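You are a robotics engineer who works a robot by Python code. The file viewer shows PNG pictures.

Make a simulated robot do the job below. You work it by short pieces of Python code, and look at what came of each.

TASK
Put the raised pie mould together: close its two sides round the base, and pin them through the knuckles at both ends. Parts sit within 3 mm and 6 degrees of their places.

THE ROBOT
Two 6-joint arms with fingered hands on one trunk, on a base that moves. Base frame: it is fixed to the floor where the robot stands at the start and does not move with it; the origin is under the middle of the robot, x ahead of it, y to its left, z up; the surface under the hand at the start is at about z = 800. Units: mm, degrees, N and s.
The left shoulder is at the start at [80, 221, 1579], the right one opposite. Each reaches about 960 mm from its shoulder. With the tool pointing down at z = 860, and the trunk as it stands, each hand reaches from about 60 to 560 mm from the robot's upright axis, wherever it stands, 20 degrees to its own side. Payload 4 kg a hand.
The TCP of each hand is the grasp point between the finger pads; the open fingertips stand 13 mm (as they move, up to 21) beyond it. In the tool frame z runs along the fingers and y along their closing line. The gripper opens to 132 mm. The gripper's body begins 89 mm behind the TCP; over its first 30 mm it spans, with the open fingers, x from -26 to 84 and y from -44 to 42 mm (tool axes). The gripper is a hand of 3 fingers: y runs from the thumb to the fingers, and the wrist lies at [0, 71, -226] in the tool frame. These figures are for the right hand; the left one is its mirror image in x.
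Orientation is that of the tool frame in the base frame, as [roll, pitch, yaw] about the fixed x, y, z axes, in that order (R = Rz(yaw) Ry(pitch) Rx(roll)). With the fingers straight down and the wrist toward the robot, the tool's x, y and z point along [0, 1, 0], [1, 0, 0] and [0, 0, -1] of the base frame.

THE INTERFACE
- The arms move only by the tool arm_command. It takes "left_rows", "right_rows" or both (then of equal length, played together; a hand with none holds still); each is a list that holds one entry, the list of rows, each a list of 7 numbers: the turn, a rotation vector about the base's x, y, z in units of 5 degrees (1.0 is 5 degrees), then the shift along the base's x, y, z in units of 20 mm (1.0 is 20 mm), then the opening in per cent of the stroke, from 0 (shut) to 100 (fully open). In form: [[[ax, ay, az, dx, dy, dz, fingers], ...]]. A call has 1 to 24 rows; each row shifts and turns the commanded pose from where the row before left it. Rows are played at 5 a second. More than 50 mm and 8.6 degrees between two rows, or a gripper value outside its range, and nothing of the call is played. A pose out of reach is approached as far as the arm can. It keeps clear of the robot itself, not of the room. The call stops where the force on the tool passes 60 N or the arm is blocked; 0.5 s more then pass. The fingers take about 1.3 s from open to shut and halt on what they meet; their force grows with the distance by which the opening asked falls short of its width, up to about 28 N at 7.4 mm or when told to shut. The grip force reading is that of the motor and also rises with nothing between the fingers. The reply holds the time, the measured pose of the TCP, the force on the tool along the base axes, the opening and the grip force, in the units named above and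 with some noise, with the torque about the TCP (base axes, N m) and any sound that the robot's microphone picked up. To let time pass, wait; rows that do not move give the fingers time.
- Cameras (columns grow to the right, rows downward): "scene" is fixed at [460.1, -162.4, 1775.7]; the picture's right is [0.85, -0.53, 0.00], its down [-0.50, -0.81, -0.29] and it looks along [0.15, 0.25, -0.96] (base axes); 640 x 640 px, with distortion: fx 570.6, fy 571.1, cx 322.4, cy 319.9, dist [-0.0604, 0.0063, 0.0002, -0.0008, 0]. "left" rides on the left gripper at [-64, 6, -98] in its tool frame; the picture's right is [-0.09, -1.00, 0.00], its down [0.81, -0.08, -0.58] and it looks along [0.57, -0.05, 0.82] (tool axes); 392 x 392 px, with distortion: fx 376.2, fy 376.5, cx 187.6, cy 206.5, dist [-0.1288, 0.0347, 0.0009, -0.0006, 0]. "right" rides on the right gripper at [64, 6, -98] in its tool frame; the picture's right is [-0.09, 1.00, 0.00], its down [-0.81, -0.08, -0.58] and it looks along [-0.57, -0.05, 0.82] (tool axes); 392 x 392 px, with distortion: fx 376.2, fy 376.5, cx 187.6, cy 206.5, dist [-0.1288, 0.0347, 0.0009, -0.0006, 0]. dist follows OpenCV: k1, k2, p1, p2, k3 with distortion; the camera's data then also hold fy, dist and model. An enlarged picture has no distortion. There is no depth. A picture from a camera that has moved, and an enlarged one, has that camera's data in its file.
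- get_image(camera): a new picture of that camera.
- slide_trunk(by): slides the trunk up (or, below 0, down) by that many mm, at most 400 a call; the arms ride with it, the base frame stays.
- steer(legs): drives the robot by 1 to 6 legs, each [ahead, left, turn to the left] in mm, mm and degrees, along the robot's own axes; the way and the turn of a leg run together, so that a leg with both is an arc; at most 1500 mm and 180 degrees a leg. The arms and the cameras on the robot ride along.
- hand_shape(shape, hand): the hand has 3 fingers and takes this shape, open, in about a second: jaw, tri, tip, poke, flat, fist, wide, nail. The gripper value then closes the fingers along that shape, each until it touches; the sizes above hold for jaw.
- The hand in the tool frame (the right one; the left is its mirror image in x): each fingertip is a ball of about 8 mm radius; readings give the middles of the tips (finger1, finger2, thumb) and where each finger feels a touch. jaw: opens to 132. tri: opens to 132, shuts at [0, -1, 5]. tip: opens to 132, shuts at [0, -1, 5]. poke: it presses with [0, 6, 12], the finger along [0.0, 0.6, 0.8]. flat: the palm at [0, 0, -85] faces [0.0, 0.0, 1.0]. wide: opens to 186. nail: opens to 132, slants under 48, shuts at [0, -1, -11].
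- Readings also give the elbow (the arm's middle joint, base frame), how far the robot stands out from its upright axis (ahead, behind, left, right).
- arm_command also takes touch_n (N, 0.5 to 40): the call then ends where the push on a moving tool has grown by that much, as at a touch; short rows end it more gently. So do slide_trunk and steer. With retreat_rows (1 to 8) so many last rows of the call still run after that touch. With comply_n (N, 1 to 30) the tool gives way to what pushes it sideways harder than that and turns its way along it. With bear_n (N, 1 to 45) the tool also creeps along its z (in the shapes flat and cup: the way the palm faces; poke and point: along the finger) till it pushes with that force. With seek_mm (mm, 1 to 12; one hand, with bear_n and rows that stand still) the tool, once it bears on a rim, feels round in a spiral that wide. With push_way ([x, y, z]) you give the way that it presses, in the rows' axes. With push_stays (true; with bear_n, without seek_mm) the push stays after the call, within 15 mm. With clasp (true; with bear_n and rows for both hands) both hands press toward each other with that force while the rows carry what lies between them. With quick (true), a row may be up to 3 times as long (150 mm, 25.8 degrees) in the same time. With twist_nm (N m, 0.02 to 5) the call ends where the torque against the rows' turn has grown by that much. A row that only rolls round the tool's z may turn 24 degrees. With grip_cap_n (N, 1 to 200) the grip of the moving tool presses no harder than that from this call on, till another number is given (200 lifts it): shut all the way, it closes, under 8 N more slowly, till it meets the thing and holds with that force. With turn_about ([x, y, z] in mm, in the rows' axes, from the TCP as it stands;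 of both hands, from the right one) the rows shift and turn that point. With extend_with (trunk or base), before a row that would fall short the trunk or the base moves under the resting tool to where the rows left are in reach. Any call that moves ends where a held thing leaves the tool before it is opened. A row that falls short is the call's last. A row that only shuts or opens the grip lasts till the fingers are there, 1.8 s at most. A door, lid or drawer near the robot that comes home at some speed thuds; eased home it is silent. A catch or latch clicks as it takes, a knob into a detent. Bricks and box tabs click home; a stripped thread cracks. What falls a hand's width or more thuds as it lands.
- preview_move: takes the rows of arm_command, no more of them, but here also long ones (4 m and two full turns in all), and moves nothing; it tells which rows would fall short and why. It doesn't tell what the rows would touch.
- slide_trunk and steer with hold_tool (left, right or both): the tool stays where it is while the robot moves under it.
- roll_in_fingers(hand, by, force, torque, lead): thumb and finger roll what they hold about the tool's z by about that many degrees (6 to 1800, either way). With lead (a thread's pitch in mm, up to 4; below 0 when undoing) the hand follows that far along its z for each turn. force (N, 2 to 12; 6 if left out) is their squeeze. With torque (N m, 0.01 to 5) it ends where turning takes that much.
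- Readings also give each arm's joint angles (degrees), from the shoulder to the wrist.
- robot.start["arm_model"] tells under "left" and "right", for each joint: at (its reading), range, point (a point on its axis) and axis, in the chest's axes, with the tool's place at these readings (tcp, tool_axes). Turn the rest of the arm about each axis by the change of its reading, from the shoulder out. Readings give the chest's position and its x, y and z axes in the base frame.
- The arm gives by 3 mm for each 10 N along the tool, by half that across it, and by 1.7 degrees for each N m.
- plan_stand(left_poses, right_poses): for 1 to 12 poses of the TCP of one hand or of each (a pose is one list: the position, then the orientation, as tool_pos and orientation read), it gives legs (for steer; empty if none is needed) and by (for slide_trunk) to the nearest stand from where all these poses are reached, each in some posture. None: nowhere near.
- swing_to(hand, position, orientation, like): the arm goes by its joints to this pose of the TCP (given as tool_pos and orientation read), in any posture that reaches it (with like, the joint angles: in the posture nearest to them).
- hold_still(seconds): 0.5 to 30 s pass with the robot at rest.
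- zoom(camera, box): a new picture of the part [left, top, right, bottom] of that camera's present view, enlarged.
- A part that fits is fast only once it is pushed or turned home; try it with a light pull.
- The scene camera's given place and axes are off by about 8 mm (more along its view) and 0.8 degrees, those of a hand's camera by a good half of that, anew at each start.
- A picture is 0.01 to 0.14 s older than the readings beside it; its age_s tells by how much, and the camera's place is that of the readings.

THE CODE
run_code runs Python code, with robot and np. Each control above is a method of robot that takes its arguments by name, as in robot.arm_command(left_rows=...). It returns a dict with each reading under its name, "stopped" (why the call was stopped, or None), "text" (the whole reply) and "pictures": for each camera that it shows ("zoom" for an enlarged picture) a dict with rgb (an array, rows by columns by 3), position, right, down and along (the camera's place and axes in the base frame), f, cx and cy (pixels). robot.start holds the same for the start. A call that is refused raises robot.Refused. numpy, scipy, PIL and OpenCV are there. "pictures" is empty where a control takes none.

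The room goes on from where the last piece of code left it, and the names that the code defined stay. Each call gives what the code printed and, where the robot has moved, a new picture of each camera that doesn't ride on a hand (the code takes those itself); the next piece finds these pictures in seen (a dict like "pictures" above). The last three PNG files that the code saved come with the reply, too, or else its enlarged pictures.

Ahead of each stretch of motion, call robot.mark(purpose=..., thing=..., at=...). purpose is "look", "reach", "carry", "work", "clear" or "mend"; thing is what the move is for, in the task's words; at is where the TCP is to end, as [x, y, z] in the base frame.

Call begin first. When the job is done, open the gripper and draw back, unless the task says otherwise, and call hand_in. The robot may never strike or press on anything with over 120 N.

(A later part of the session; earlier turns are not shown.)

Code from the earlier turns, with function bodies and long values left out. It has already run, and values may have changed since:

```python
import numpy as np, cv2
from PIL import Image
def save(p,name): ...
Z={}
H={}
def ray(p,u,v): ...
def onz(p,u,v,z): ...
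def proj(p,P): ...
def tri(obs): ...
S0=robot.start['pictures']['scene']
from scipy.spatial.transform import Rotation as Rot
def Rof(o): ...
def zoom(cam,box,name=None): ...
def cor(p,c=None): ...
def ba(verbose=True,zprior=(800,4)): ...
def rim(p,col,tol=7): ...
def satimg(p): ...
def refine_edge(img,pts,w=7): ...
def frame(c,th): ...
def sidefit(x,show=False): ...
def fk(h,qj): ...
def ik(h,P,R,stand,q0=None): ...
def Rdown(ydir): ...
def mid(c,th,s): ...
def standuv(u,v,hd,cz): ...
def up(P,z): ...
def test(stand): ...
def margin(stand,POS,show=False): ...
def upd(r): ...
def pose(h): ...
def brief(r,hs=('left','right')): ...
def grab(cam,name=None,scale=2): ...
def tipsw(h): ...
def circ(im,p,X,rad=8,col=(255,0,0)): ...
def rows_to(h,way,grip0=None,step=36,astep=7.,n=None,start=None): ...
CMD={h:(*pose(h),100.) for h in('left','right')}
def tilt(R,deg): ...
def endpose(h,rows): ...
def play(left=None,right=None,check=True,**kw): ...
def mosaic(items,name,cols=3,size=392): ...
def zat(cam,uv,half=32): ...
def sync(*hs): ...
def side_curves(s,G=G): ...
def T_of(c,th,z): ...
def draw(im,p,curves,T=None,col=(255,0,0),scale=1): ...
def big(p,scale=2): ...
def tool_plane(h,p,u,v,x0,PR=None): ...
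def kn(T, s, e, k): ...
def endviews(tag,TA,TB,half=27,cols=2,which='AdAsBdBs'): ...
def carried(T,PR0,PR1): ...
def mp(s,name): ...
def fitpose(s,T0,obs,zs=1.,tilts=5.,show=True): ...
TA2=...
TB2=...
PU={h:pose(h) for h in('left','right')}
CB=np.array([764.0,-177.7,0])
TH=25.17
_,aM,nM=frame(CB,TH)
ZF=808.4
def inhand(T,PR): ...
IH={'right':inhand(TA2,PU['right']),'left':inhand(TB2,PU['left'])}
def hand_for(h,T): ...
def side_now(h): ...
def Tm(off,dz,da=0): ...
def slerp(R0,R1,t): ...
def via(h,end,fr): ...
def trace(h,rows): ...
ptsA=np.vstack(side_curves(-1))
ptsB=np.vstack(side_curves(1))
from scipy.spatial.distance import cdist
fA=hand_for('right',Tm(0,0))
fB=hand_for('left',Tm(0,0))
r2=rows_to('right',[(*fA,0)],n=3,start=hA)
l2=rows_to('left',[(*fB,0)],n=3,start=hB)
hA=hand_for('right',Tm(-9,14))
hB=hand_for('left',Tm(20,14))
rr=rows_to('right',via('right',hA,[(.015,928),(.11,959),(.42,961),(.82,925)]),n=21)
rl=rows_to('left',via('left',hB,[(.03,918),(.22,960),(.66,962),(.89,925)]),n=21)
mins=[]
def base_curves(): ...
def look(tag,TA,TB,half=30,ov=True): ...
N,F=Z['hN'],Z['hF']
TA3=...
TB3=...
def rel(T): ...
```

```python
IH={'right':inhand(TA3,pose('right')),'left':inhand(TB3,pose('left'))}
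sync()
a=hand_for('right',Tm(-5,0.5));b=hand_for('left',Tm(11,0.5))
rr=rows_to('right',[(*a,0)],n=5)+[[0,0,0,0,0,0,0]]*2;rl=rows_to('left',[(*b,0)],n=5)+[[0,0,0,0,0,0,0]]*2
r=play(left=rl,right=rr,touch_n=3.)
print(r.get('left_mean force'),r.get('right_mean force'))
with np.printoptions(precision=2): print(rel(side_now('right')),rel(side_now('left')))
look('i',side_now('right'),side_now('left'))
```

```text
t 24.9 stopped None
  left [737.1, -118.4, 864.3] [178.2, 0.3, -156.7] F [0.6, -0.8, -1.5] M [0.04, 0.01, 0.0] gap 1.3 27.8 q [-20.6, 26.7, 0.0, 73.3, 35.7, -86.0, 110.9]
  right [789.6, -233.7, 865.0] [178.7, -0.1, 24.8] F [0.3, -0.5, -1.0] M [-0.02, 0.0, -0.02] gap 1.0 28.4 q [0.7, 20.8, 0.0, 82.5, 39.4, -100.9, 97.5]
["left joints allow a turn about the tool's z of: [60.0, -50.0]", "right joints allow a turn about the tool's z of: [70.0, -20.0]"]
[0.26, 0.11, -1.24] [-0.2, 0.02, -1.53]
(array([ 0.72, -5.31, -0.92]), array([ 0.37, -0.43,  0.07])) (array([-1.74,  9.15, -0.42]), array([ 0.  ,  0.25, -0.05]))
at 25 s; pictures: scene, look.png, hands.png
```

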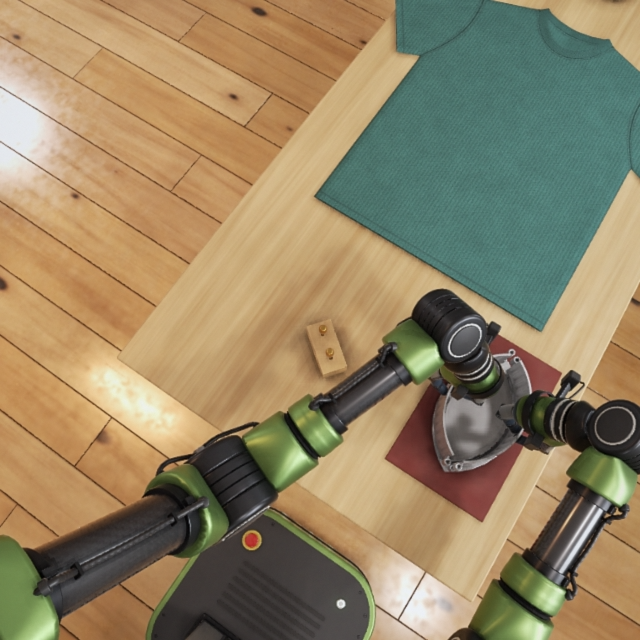

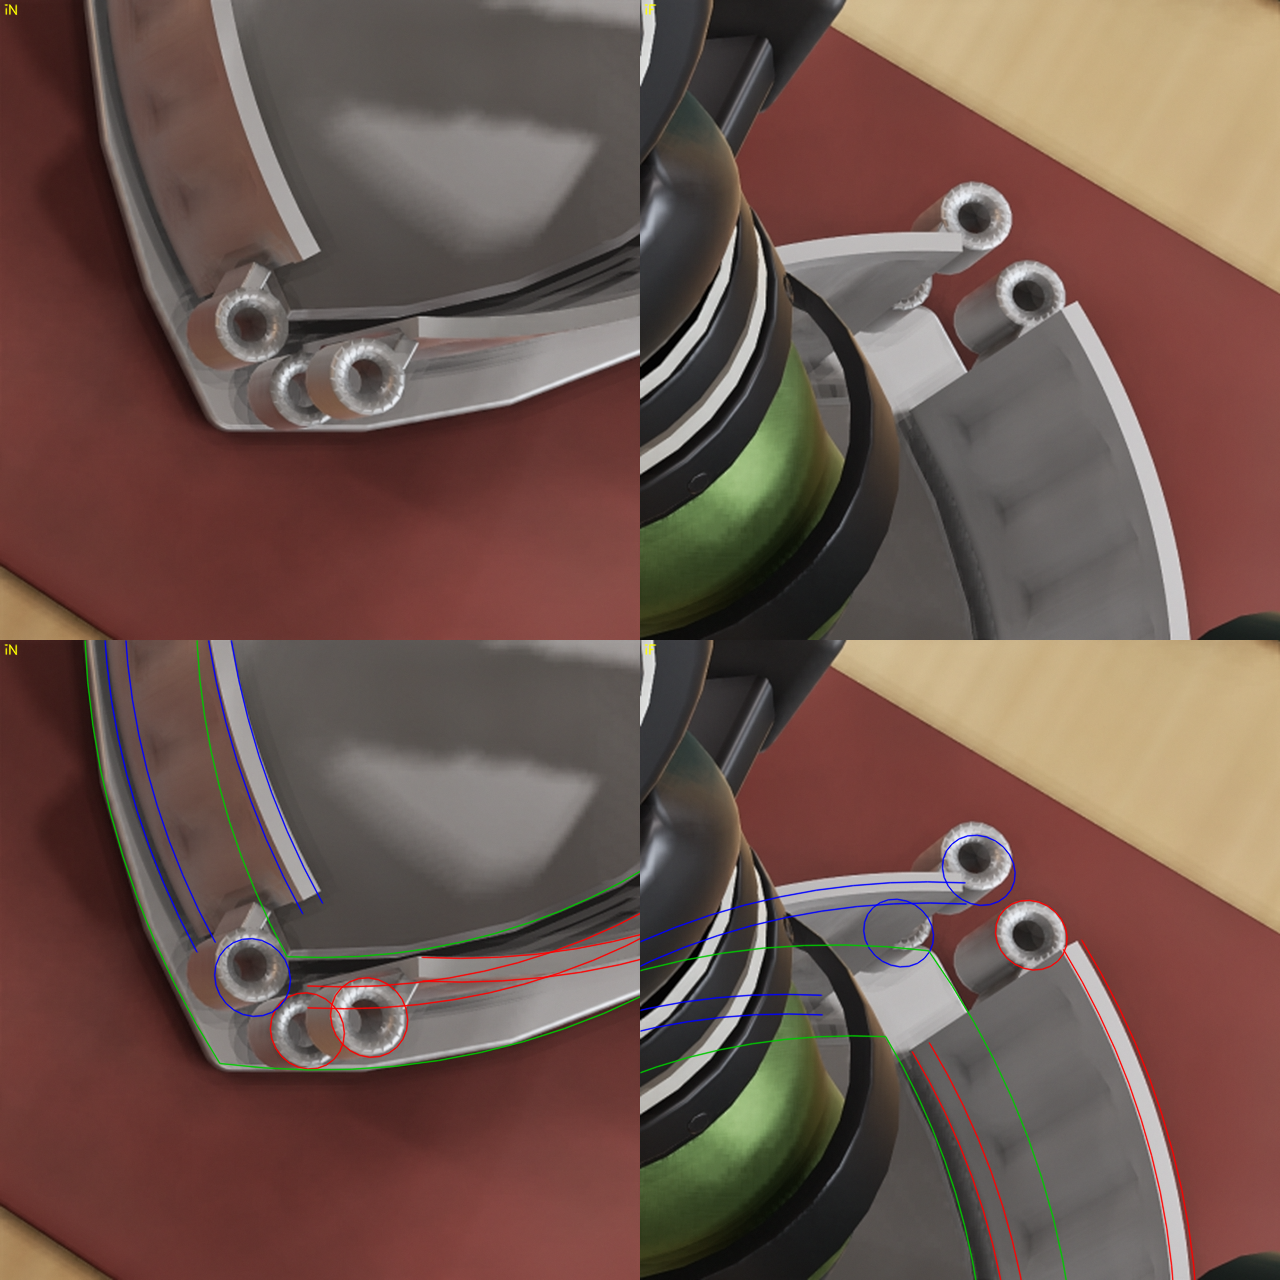

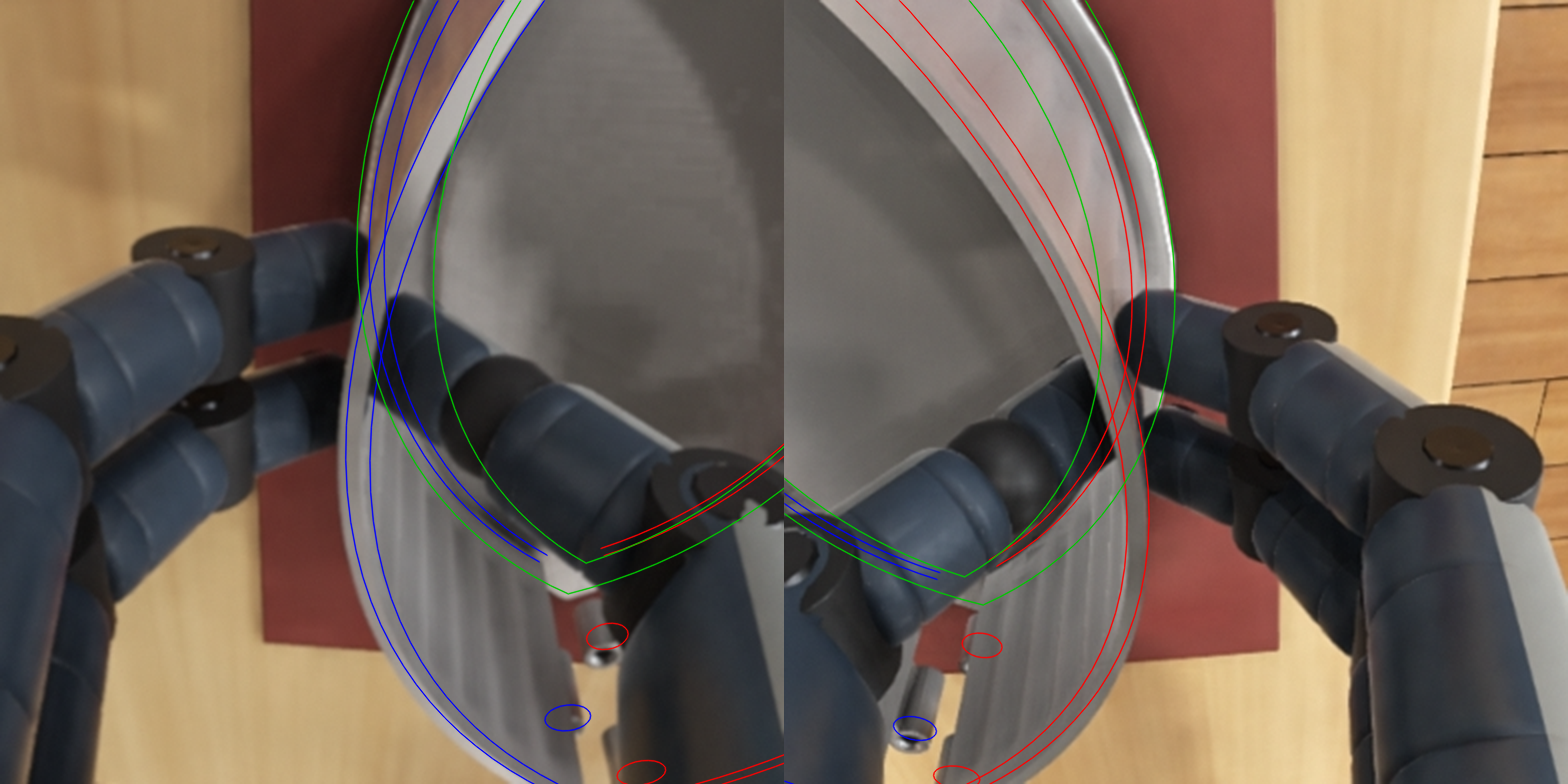

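```python
def step(d=(0,0,0),rv=(0,0,0),g=0.,n=1,hold=0):
    return [[*(np.array(rv,float)/5/n).tolist(),*(np.array(d,float)/20/n).tolist(),float(g)] for _ in range(n)]+[[0.,0,0,0,0,0,float(g)] for _ in range(hold)]
r=play(left=step((0,0,-1.8),n=2,hold=4),right=step((0,0,-1.6),n=2,hold=4),check=False)
print(r.get('left_mean force'),r.get('right_mean force'))
look('j',side_now('right'),side_now('left'))
```

```text
t 26.2 stopped None
  left [738.4, -118.9, 862.0] [178.2, 0.3, -156.7] F [1.3, -0.4, -1.5] M [0.02, 0.01, 0.01] gap 1.3 27.7 q [-20.6, 26.6, 0.0, 73.2, 35.7, -85.8, 110.9]
  right [791.0, -233.4, 863.7] [178.7, -0.1, 24.8] F [0.1, -0.3, -0.2] M [0.0, -0.01, 0.0] gap 0.9 27.9 q [0.7, 20.8, 0.0, 82.2, 39.4, -100.6, 97.4]
["left joints allow a turn about the tool's z of: [60.0, -50.0]", "right joints allow a turn about the tool's z of: [70.0, -20.0]"]
[0.01, 0.02, -1.19] [0.12, -0.11, -0.95]
at 26 s; pictures: scene, look.png, hands.png
```

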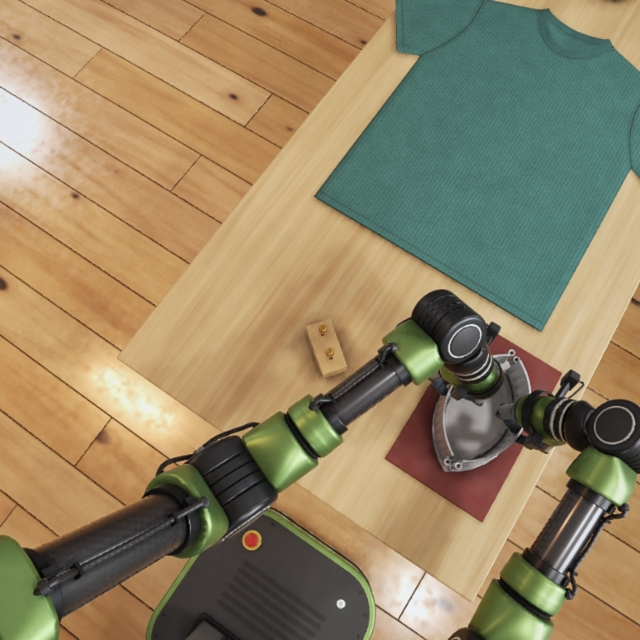

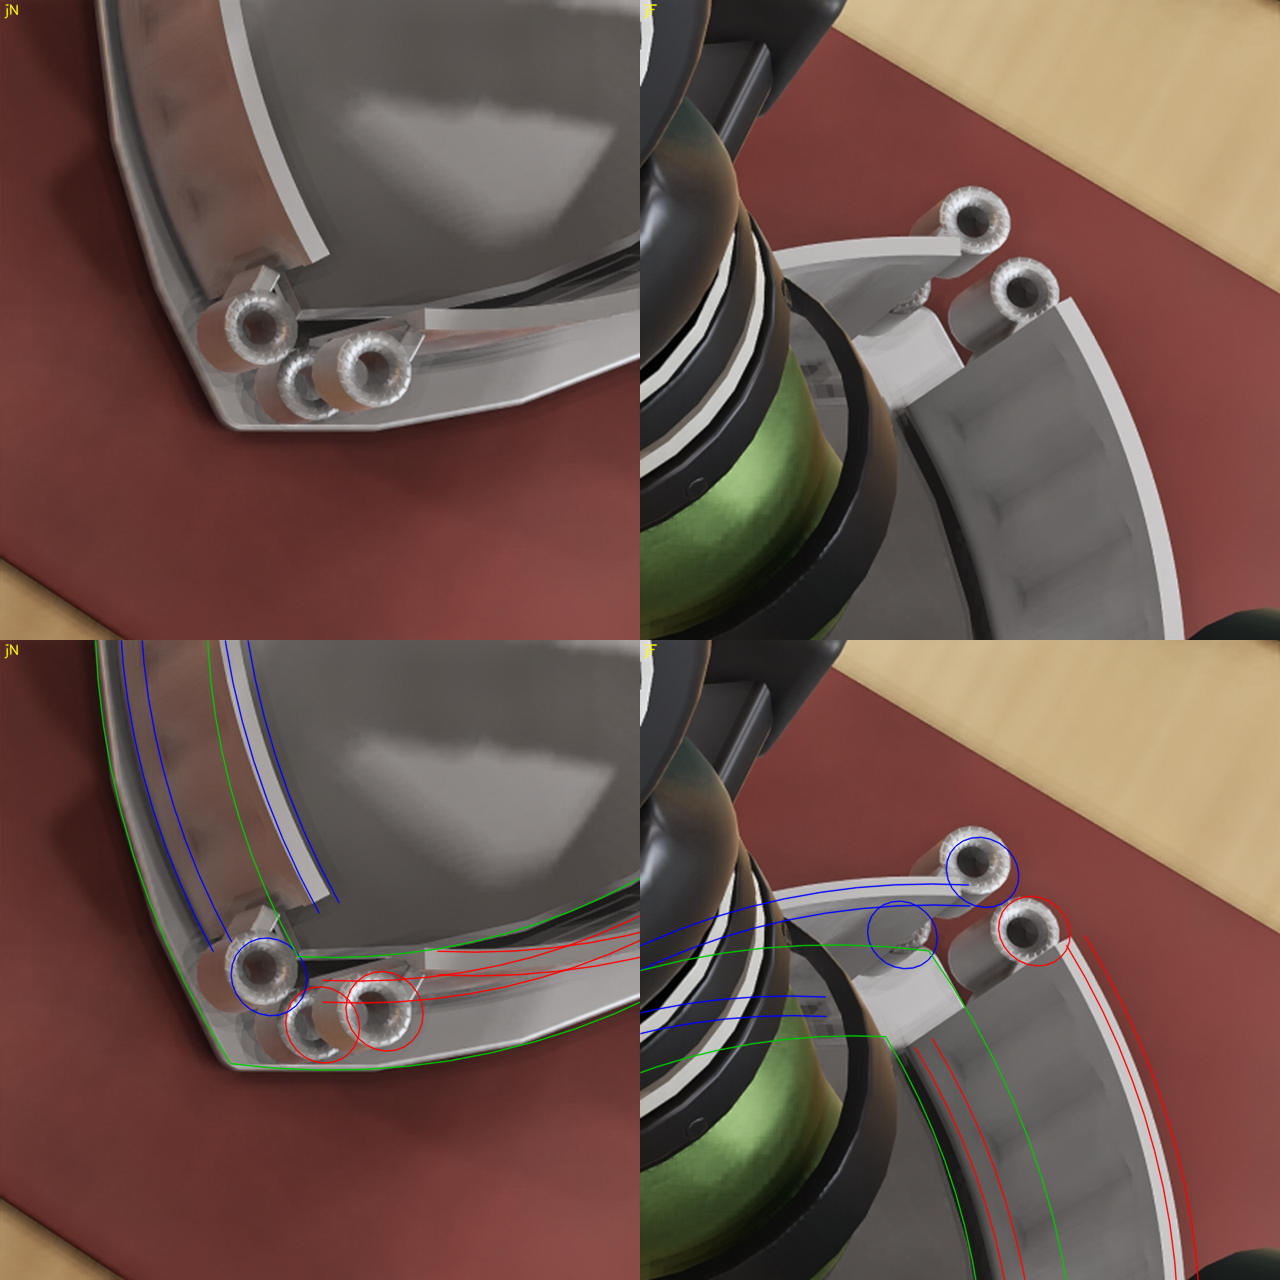

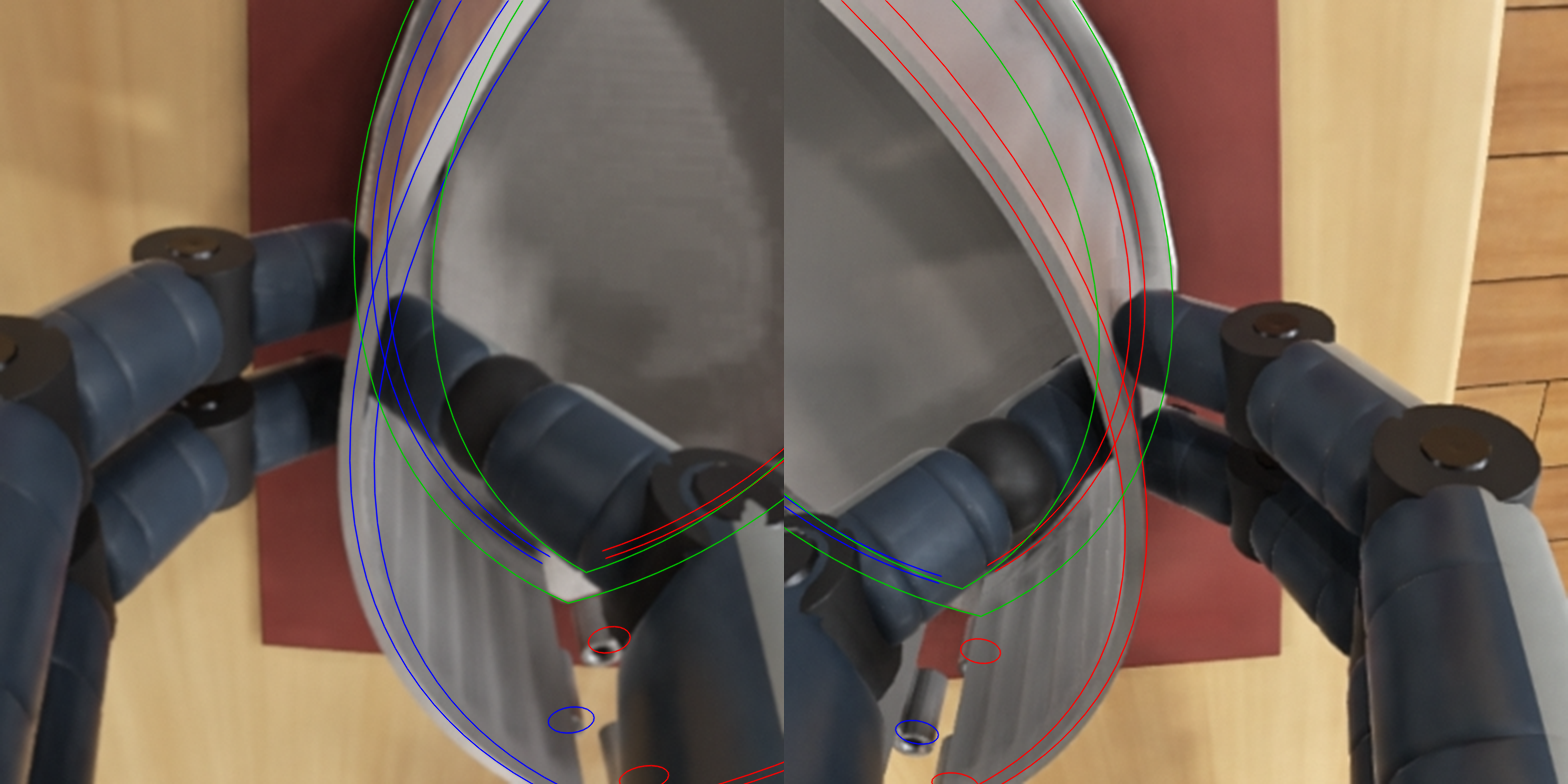

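```python
r=play(left=step(n=6),right=step(n=6),check=False,bear_n=1.5)
print(r.get('left_mean force'),r.get('right_mean force'))
look('k',side_now('right'),side_now('left'))
```

```text
t 27.7 stopped None
  left [738.7, -118.6, 862.0] [178.2, 0.4, -156.7] F [1.2, -0.1, 0.1] M [0.03, -0.02, 0.01] gap 1.2 28.2 q [-20.5, 26.7, 0.0, 73.0, 35.7, -85.8, 110.8]
  right [790.8, -233.2, 863.6] [178.7, -0.1, 24.8] F [0.1, 0.8, 1.7] M [0.0, 0.0, -0.04] gap 0.6 28.5 q [0.7, 20.9, 0.0, 82.0, 39.4, -100.5, 97.3]
["left joints allow a turn about the tool's z of: [60.0, -50.0]", "right joints allow a turn about the tool's z of: [70.0, -20.0]"]
[-0.13, -0.09, 0.35] [-0.3, 0.11, 0.04]
at 28 s; pictures: scene, look.png, hands.png
```

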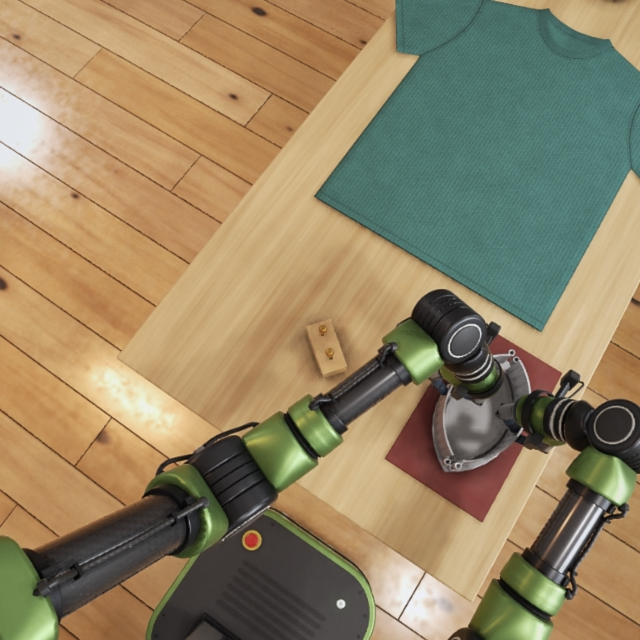

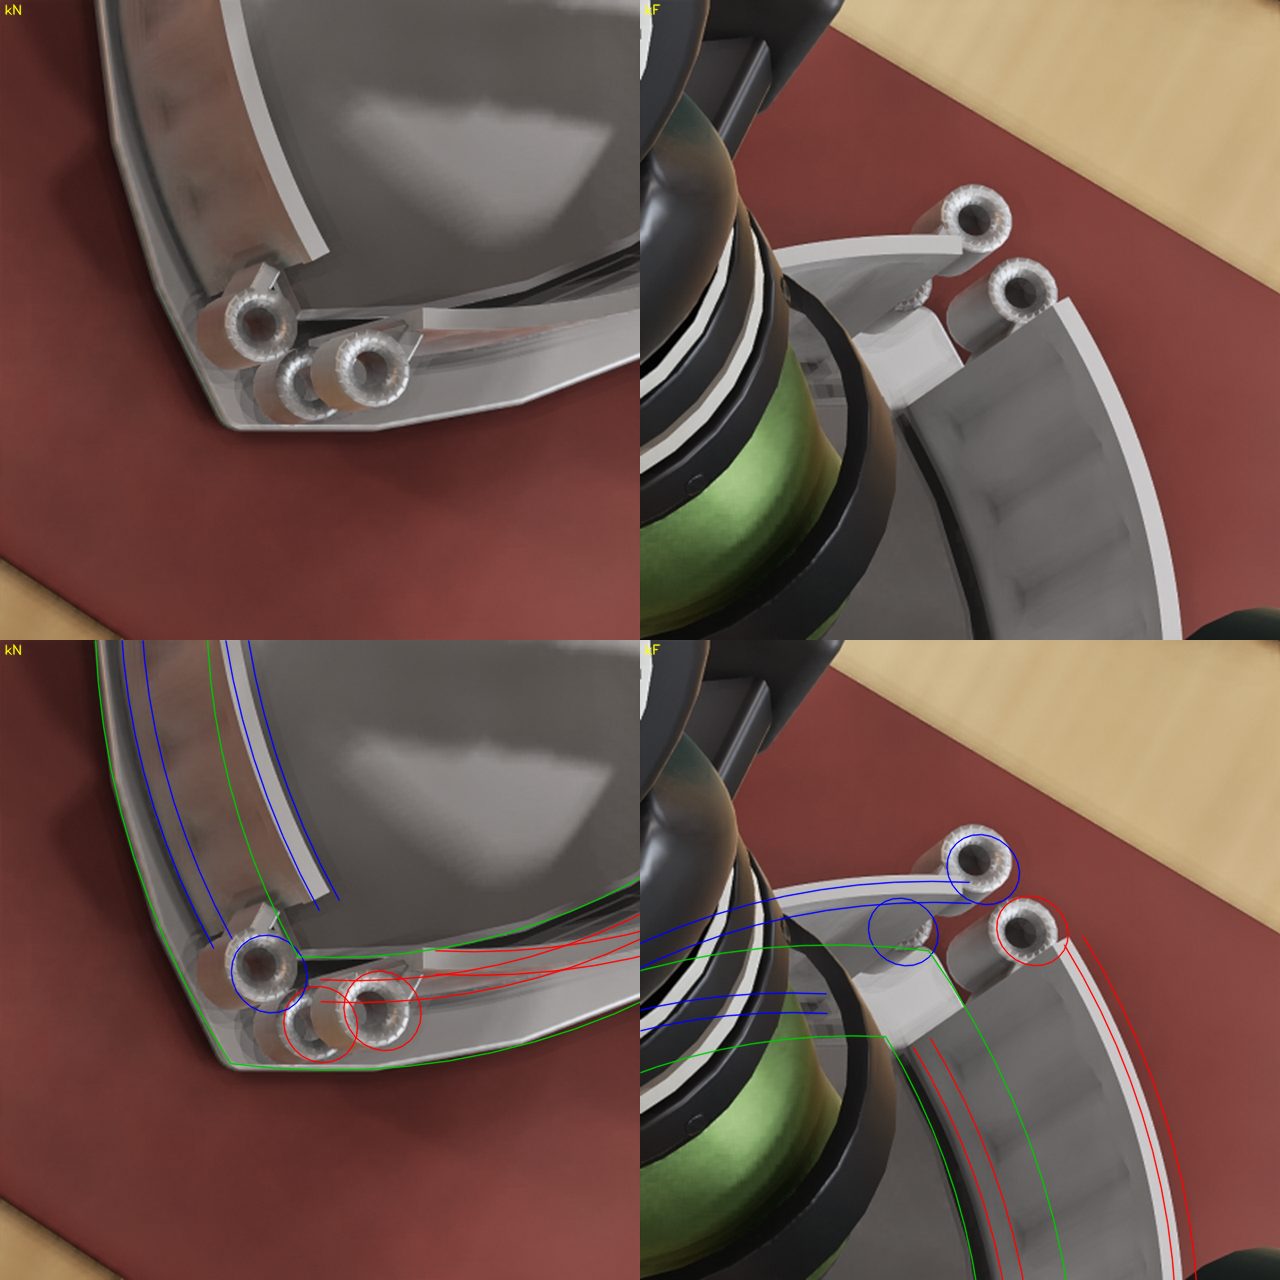

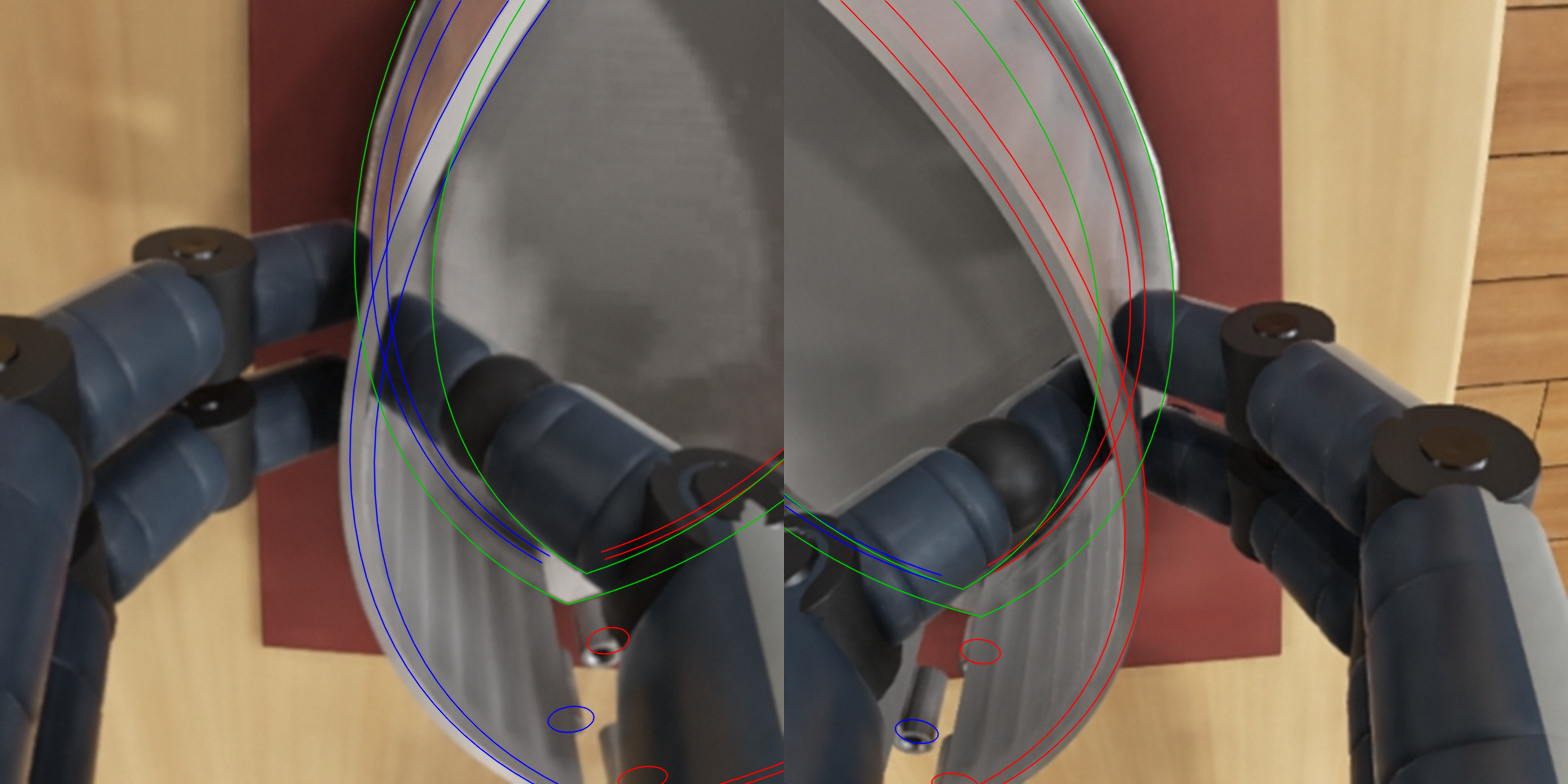

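```python
ZF=806.5
def set_base(ZF):
    a=onz(cor(Z['b2']),208,491,ZF);b=onz(cor(Z['b3']),397,170,ZF)
    a2=onz(cor(Z['b2']),279,374,ZF+5.5);b2=onz(cor(Z['b3']),348,265,ZF+5.5)
    return up((a+b+a2+b2)/4,0),np.degrees(np.arctan2(*(b-a+b2-a2)[1::-1]))
CB,TH=set_base(ZF);_,aM,nM=frame(CB,TH);print(CB,TH)
N,F=Z['kN'],Z['kF']
TA4=fitpose(-1,Tm(-5,0),[('dk3',N,372,369),('dk1',N,311,385,.3),('dit',N,424,308),('dot',N,423,329),('sk2',F,383,291),('sit',F,412,307),('sot',F,429,297),('sib',F,258,411)],zs=.05,tilts=.5)
TB4=fitpose(1,Tm(11,0),[('sk2',N,261,324),('sit',N,329,253),('sot',N,310,262),('dk3',F,336,218),('dk1',F,258,286,.5),('dot',F,322,235),('dit',F,322,254)],zs=.05,tilts=.5)
with np.printoptions(precision=2): print(rel(TA4),rel(TB4))
look('k',TA4,TB4)
```

```text
[ 764.7 -177.8    0. ] 25.175403901816843
d [-0.69  1.07 -0.    0.33  0.38 -0.04] origin [ 765.71 -181.08  806.82] rpy [ 0.33  0.38 25.14] res 3.4809458196049885
d [-0.15 -0.75 -0.   -0.18  0.2  -0.09] origin [ 759.66 -168.8   806.68] rpy [-0.18  0.2  25.09] res 2.29606923017824
(array([-0.47, -3.46,  0.32]), array([ 0.33,  0.38, -0.04])) (array([-0.71, 10.23,  0.18]), array([-0.18,  0.2 , -0.09]))
at 28 s; pictures: look.png, hands.png
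```

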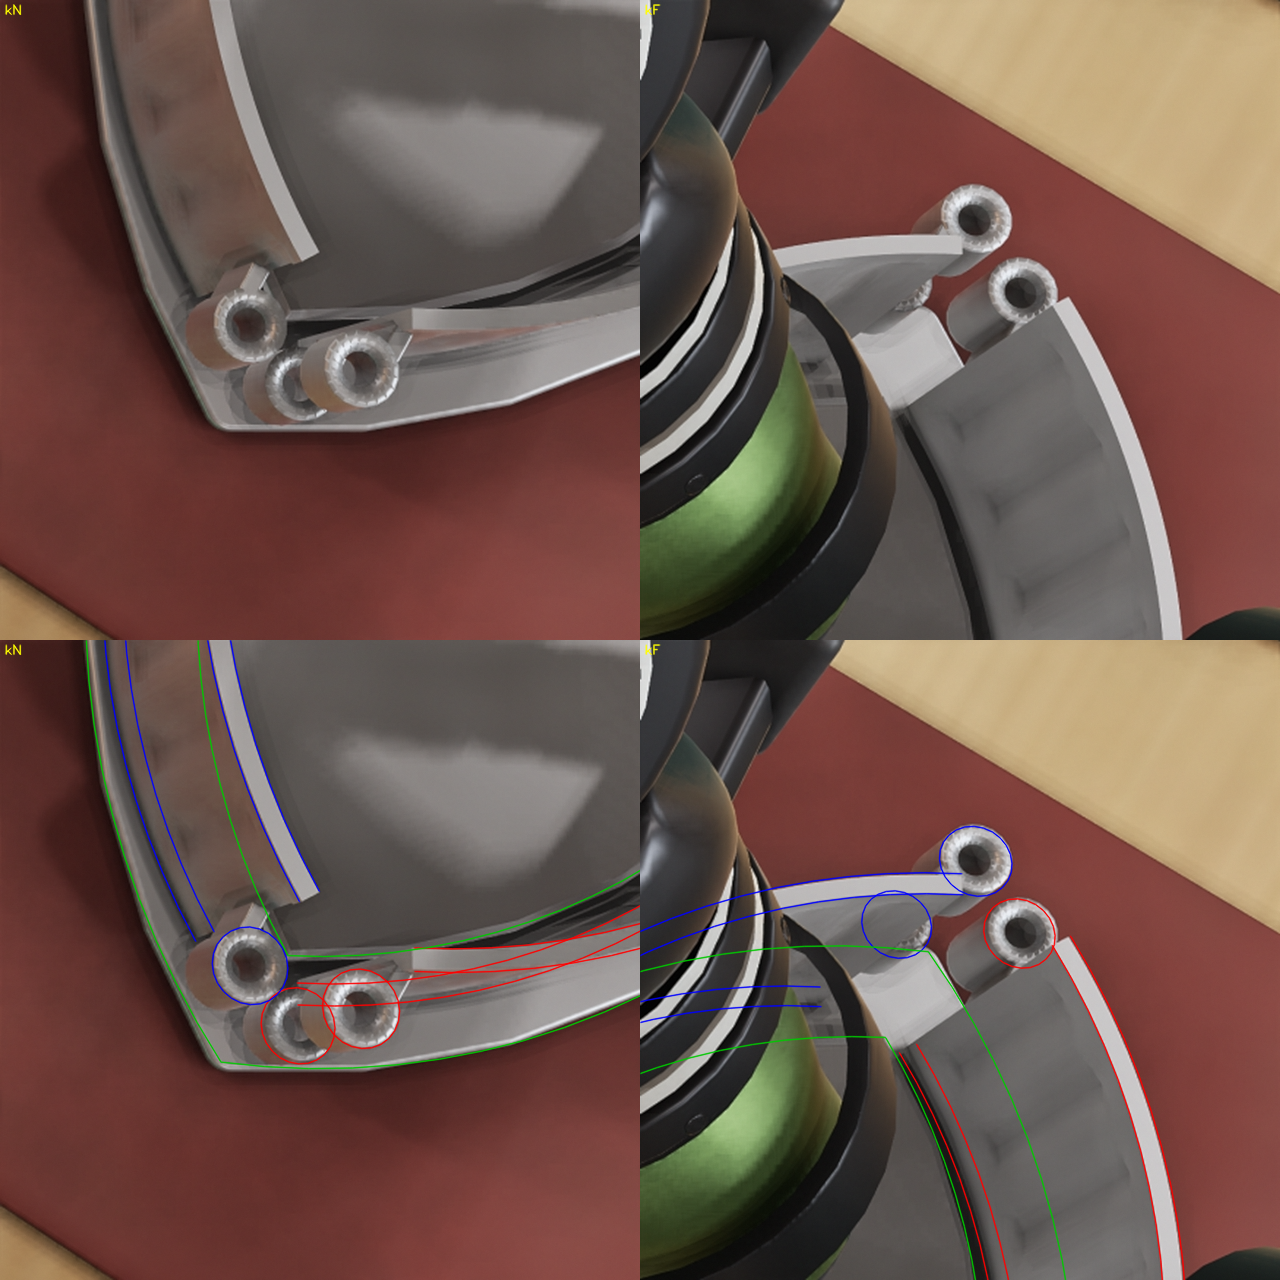

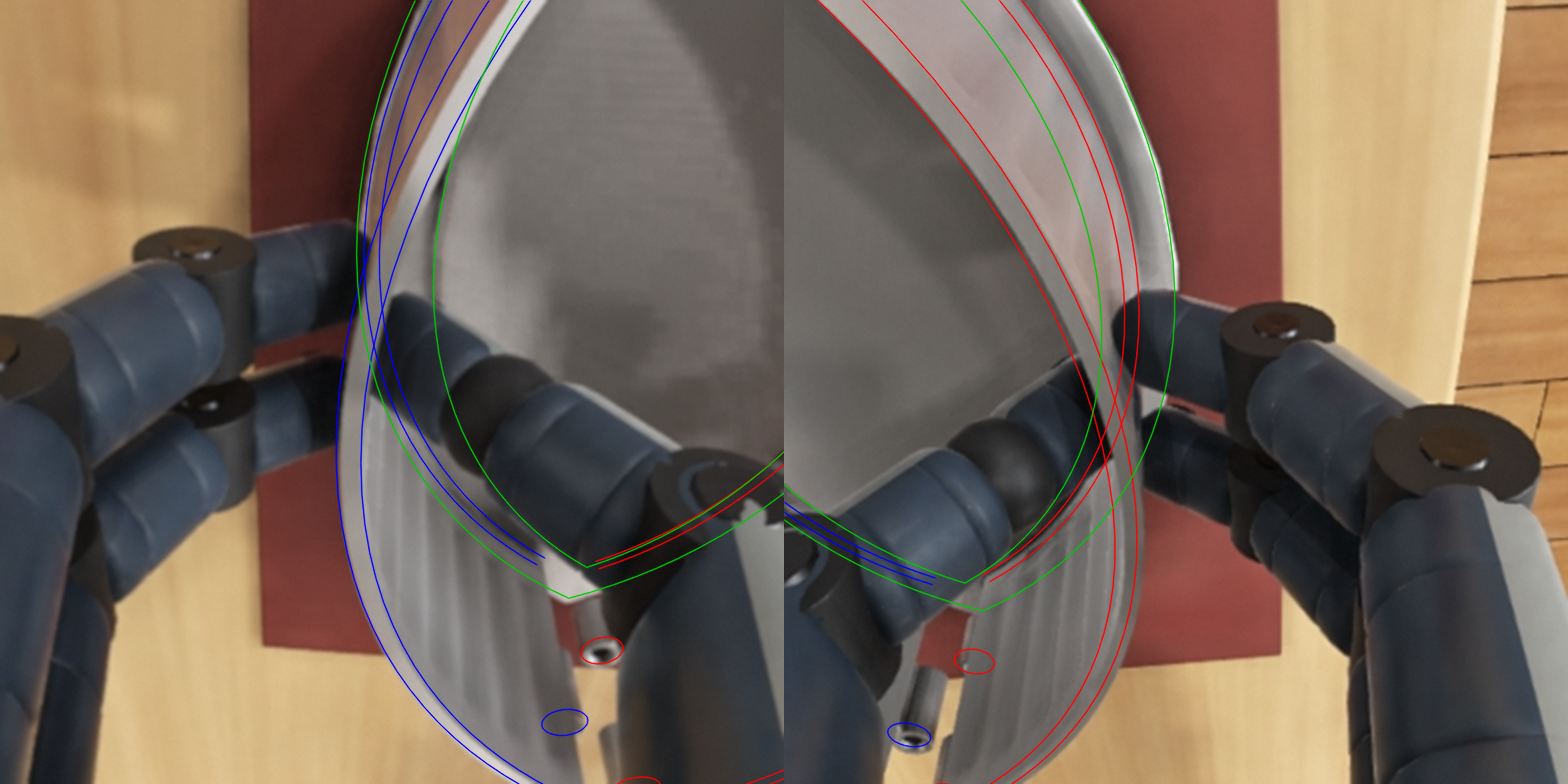

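```python
robot.mark(purpose='work',thing='the two sides of the mould',at=[float(v) for v in pose('left')[0]-10.2*nM])
r=play(left=step(-10.2*nM+0.6*aM,n=7,hold=3),right=step(3.4*nM+0.4*aM,n=7,hold=3),touch_n=5.)
print(r.get('left_mean force'),r.get('right_mean force'))
look('m',Tm(0,0),Tm(0,0),half=22)
```

```text
t 29.8 stopped None
  left [741.2, -127.0, 863.9] [178.1, 0.3, -156.6] F [-0.4, -0.1, -0.8] M [0.01, -0.01, 0.02] gap 1.1 28.1 q [-21.6, 27.4, 0.0, 72.0, 35.5, -84.9, 111.4]
  right [789.2, -230.7, 862.8] [178.8, -0.1, 24.8] F [0.3, -0.4, 2.5] M [-0.04, 0.0, 0.02] gap 0.7 28.1 q [0.4, 20.9, 0.0, 82.0, 39.4, -100.3, 97.5]
["left joints allow a turn about the tool's z of: [70.0, -50.0]", "right joints allow a turn about the tool's z of: [70.0, -20.0]"]
[-0.13, 0.22, -0.82] [0.11, -0.15, 1.0]
at 30 s; pictures: scene, look.png, hands.png
```

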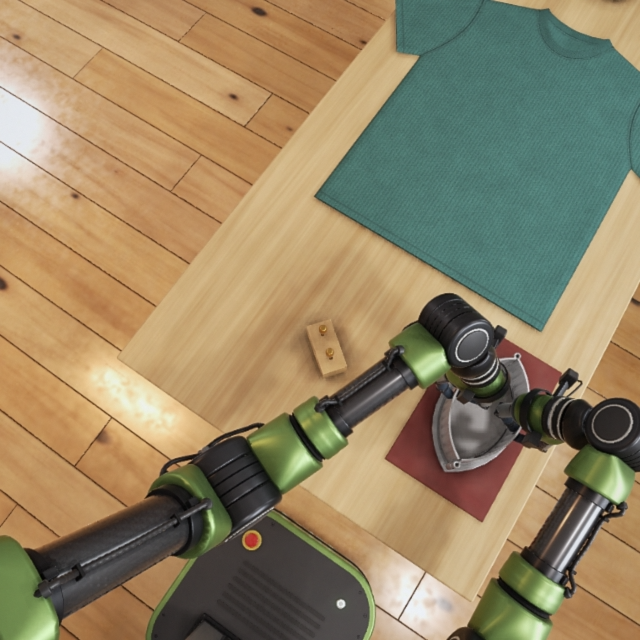

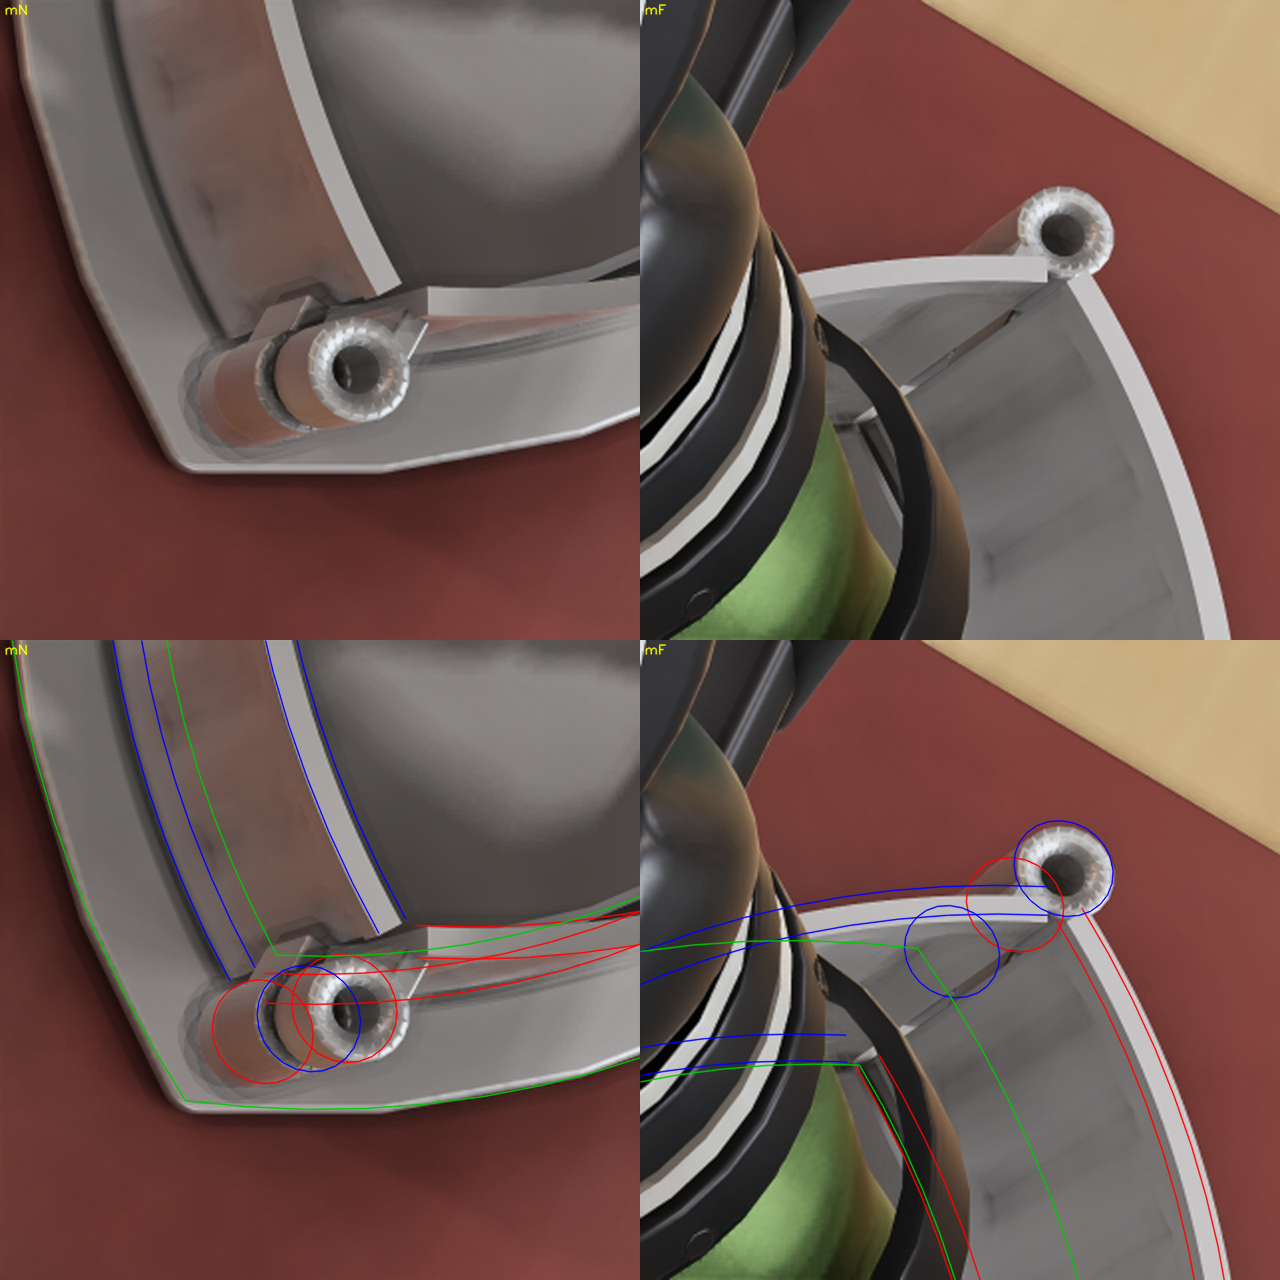

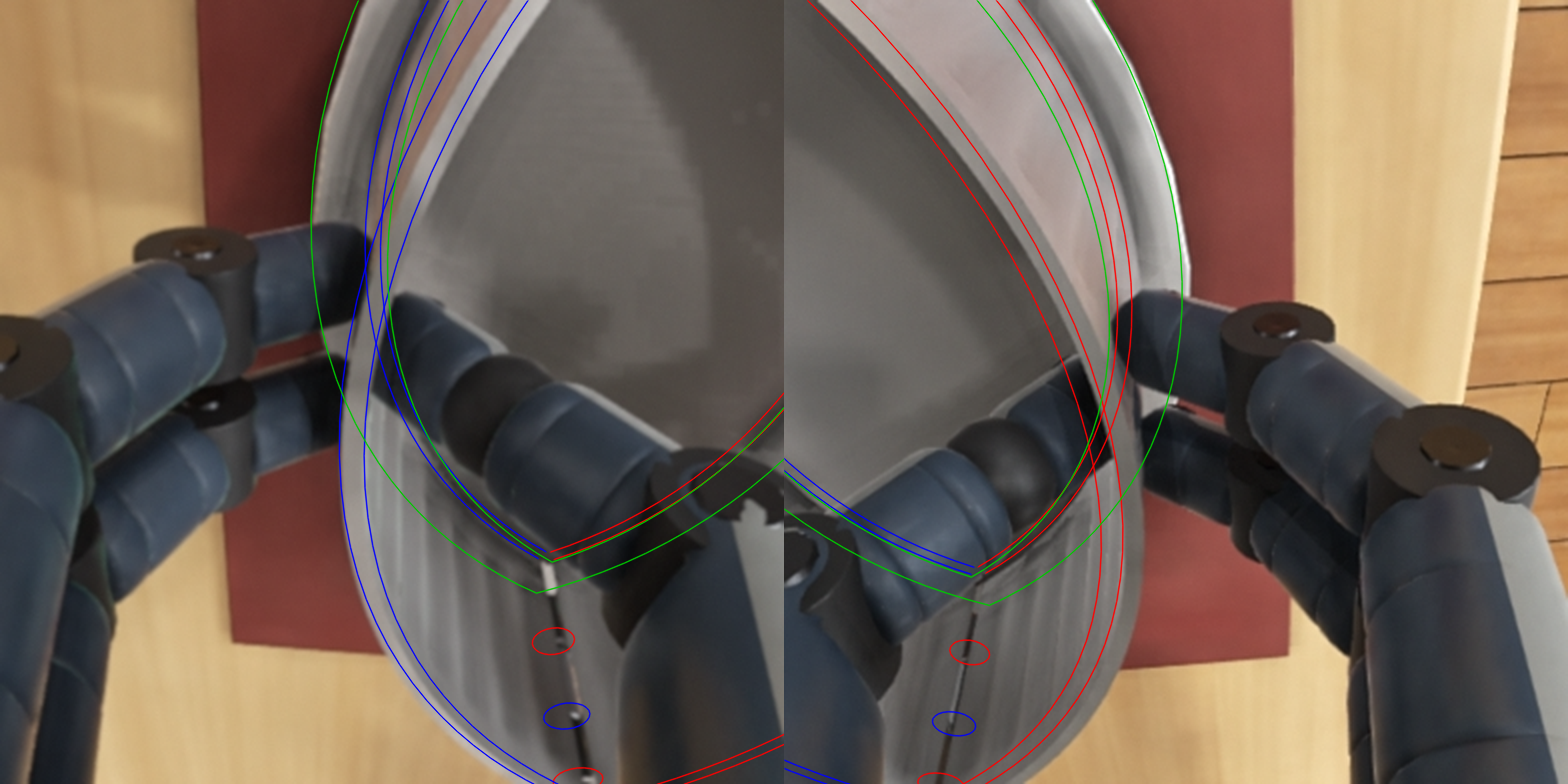

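```python
N,F=Z['mN'],Z['mF']
TA5=fitpose(-1,Tm(0,0),[('dk3',N,360,369),('dit',N,428,287),('dot',N,428,317),('sit',F,424,292),('sot',F,447,278),('sib',F,222,423,.5)],zs=.05,tilts=.5)
TB5=fitpose(1,Tm(0,0),[('sit',N,401,283),('sot',N,375,297),('sob',N,226,340,.4),('dk3',F,426,233),('dot',F,407,256),('dit',F,407,282)],zs=.05,tilts=.5)
with np.printoptions(precision=2):
    print(rel(TA5),rel(TB5))
    for e in(-1,1):
        X=np.array([e*105,0,45.]);print(e,Tm(0,0)[1].T@(TA5[0]+TA5[1]@X-TB5[0]-TB5[1]@X))
r=play(left=step(-0.3*nM+[0,0,-.3],n=2,hold=3),right=step(1.2*nM,n=2,hold=3),check=False)
print(r.get('left_mean force'),r.get('right_mean force'))
look('n',Tm(0,0),Tm(0,0),half=22)
```

```text
d [ 0.27 -1.55 -0.   -0.38  1.4  -0.23] origin [ 764.17 -180.03  806.13] rpy [-0.39  1.4  24.94] res 6.883516684675338
d [-0.25 -0.22 -0.    0.15  0.12 -0.22] origin [ 764.05 -178.    806.35] rpy [ 0.15  0.12 24.95] res 2.643805381043252
(array([-1.41, -1.85, -0.37]), array([-0.39,  1.4 , -0.24])) (array([-0.65,  0.04, -0.15]), array([ 0.15,  0.12, -0.22]))
-1 [ 0.28 -1.45  2.11]
1 [ 0.22 -1.5  -2.58]
t 30.9 stopped None
  left [742.0, -127.6, 864.3] [178.1, 0.3, -156.6] F [0.3, 0.2, -0.6] M [0.02, 0.0, -0.02] gap 1.1 28.7 q [-21.5, 27.6, 0.0, 71.7, 35.5, -84.8, 111.3]
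  right [788.4, -229.7, 863.8] [178.7, -0.1, 24.8] F [0.9, -1.2, 2.8] M [-0.02, 0.02, 0.01] gap 0.7 27.8 q [0.3, 20.9, 0.0, 82.0, 39.3, -100.3, 97.6]
["left joints allow a turn about the tool's z of: [70.0, -50.0]", "right joints allow a turn about the tool's z of: [70.0, -20.0]"]
[-0.36, -0.1, -0.77] [0.65, -1.21, 2.27]
at 31 s; pictures: scene, look.png, hands.png
```

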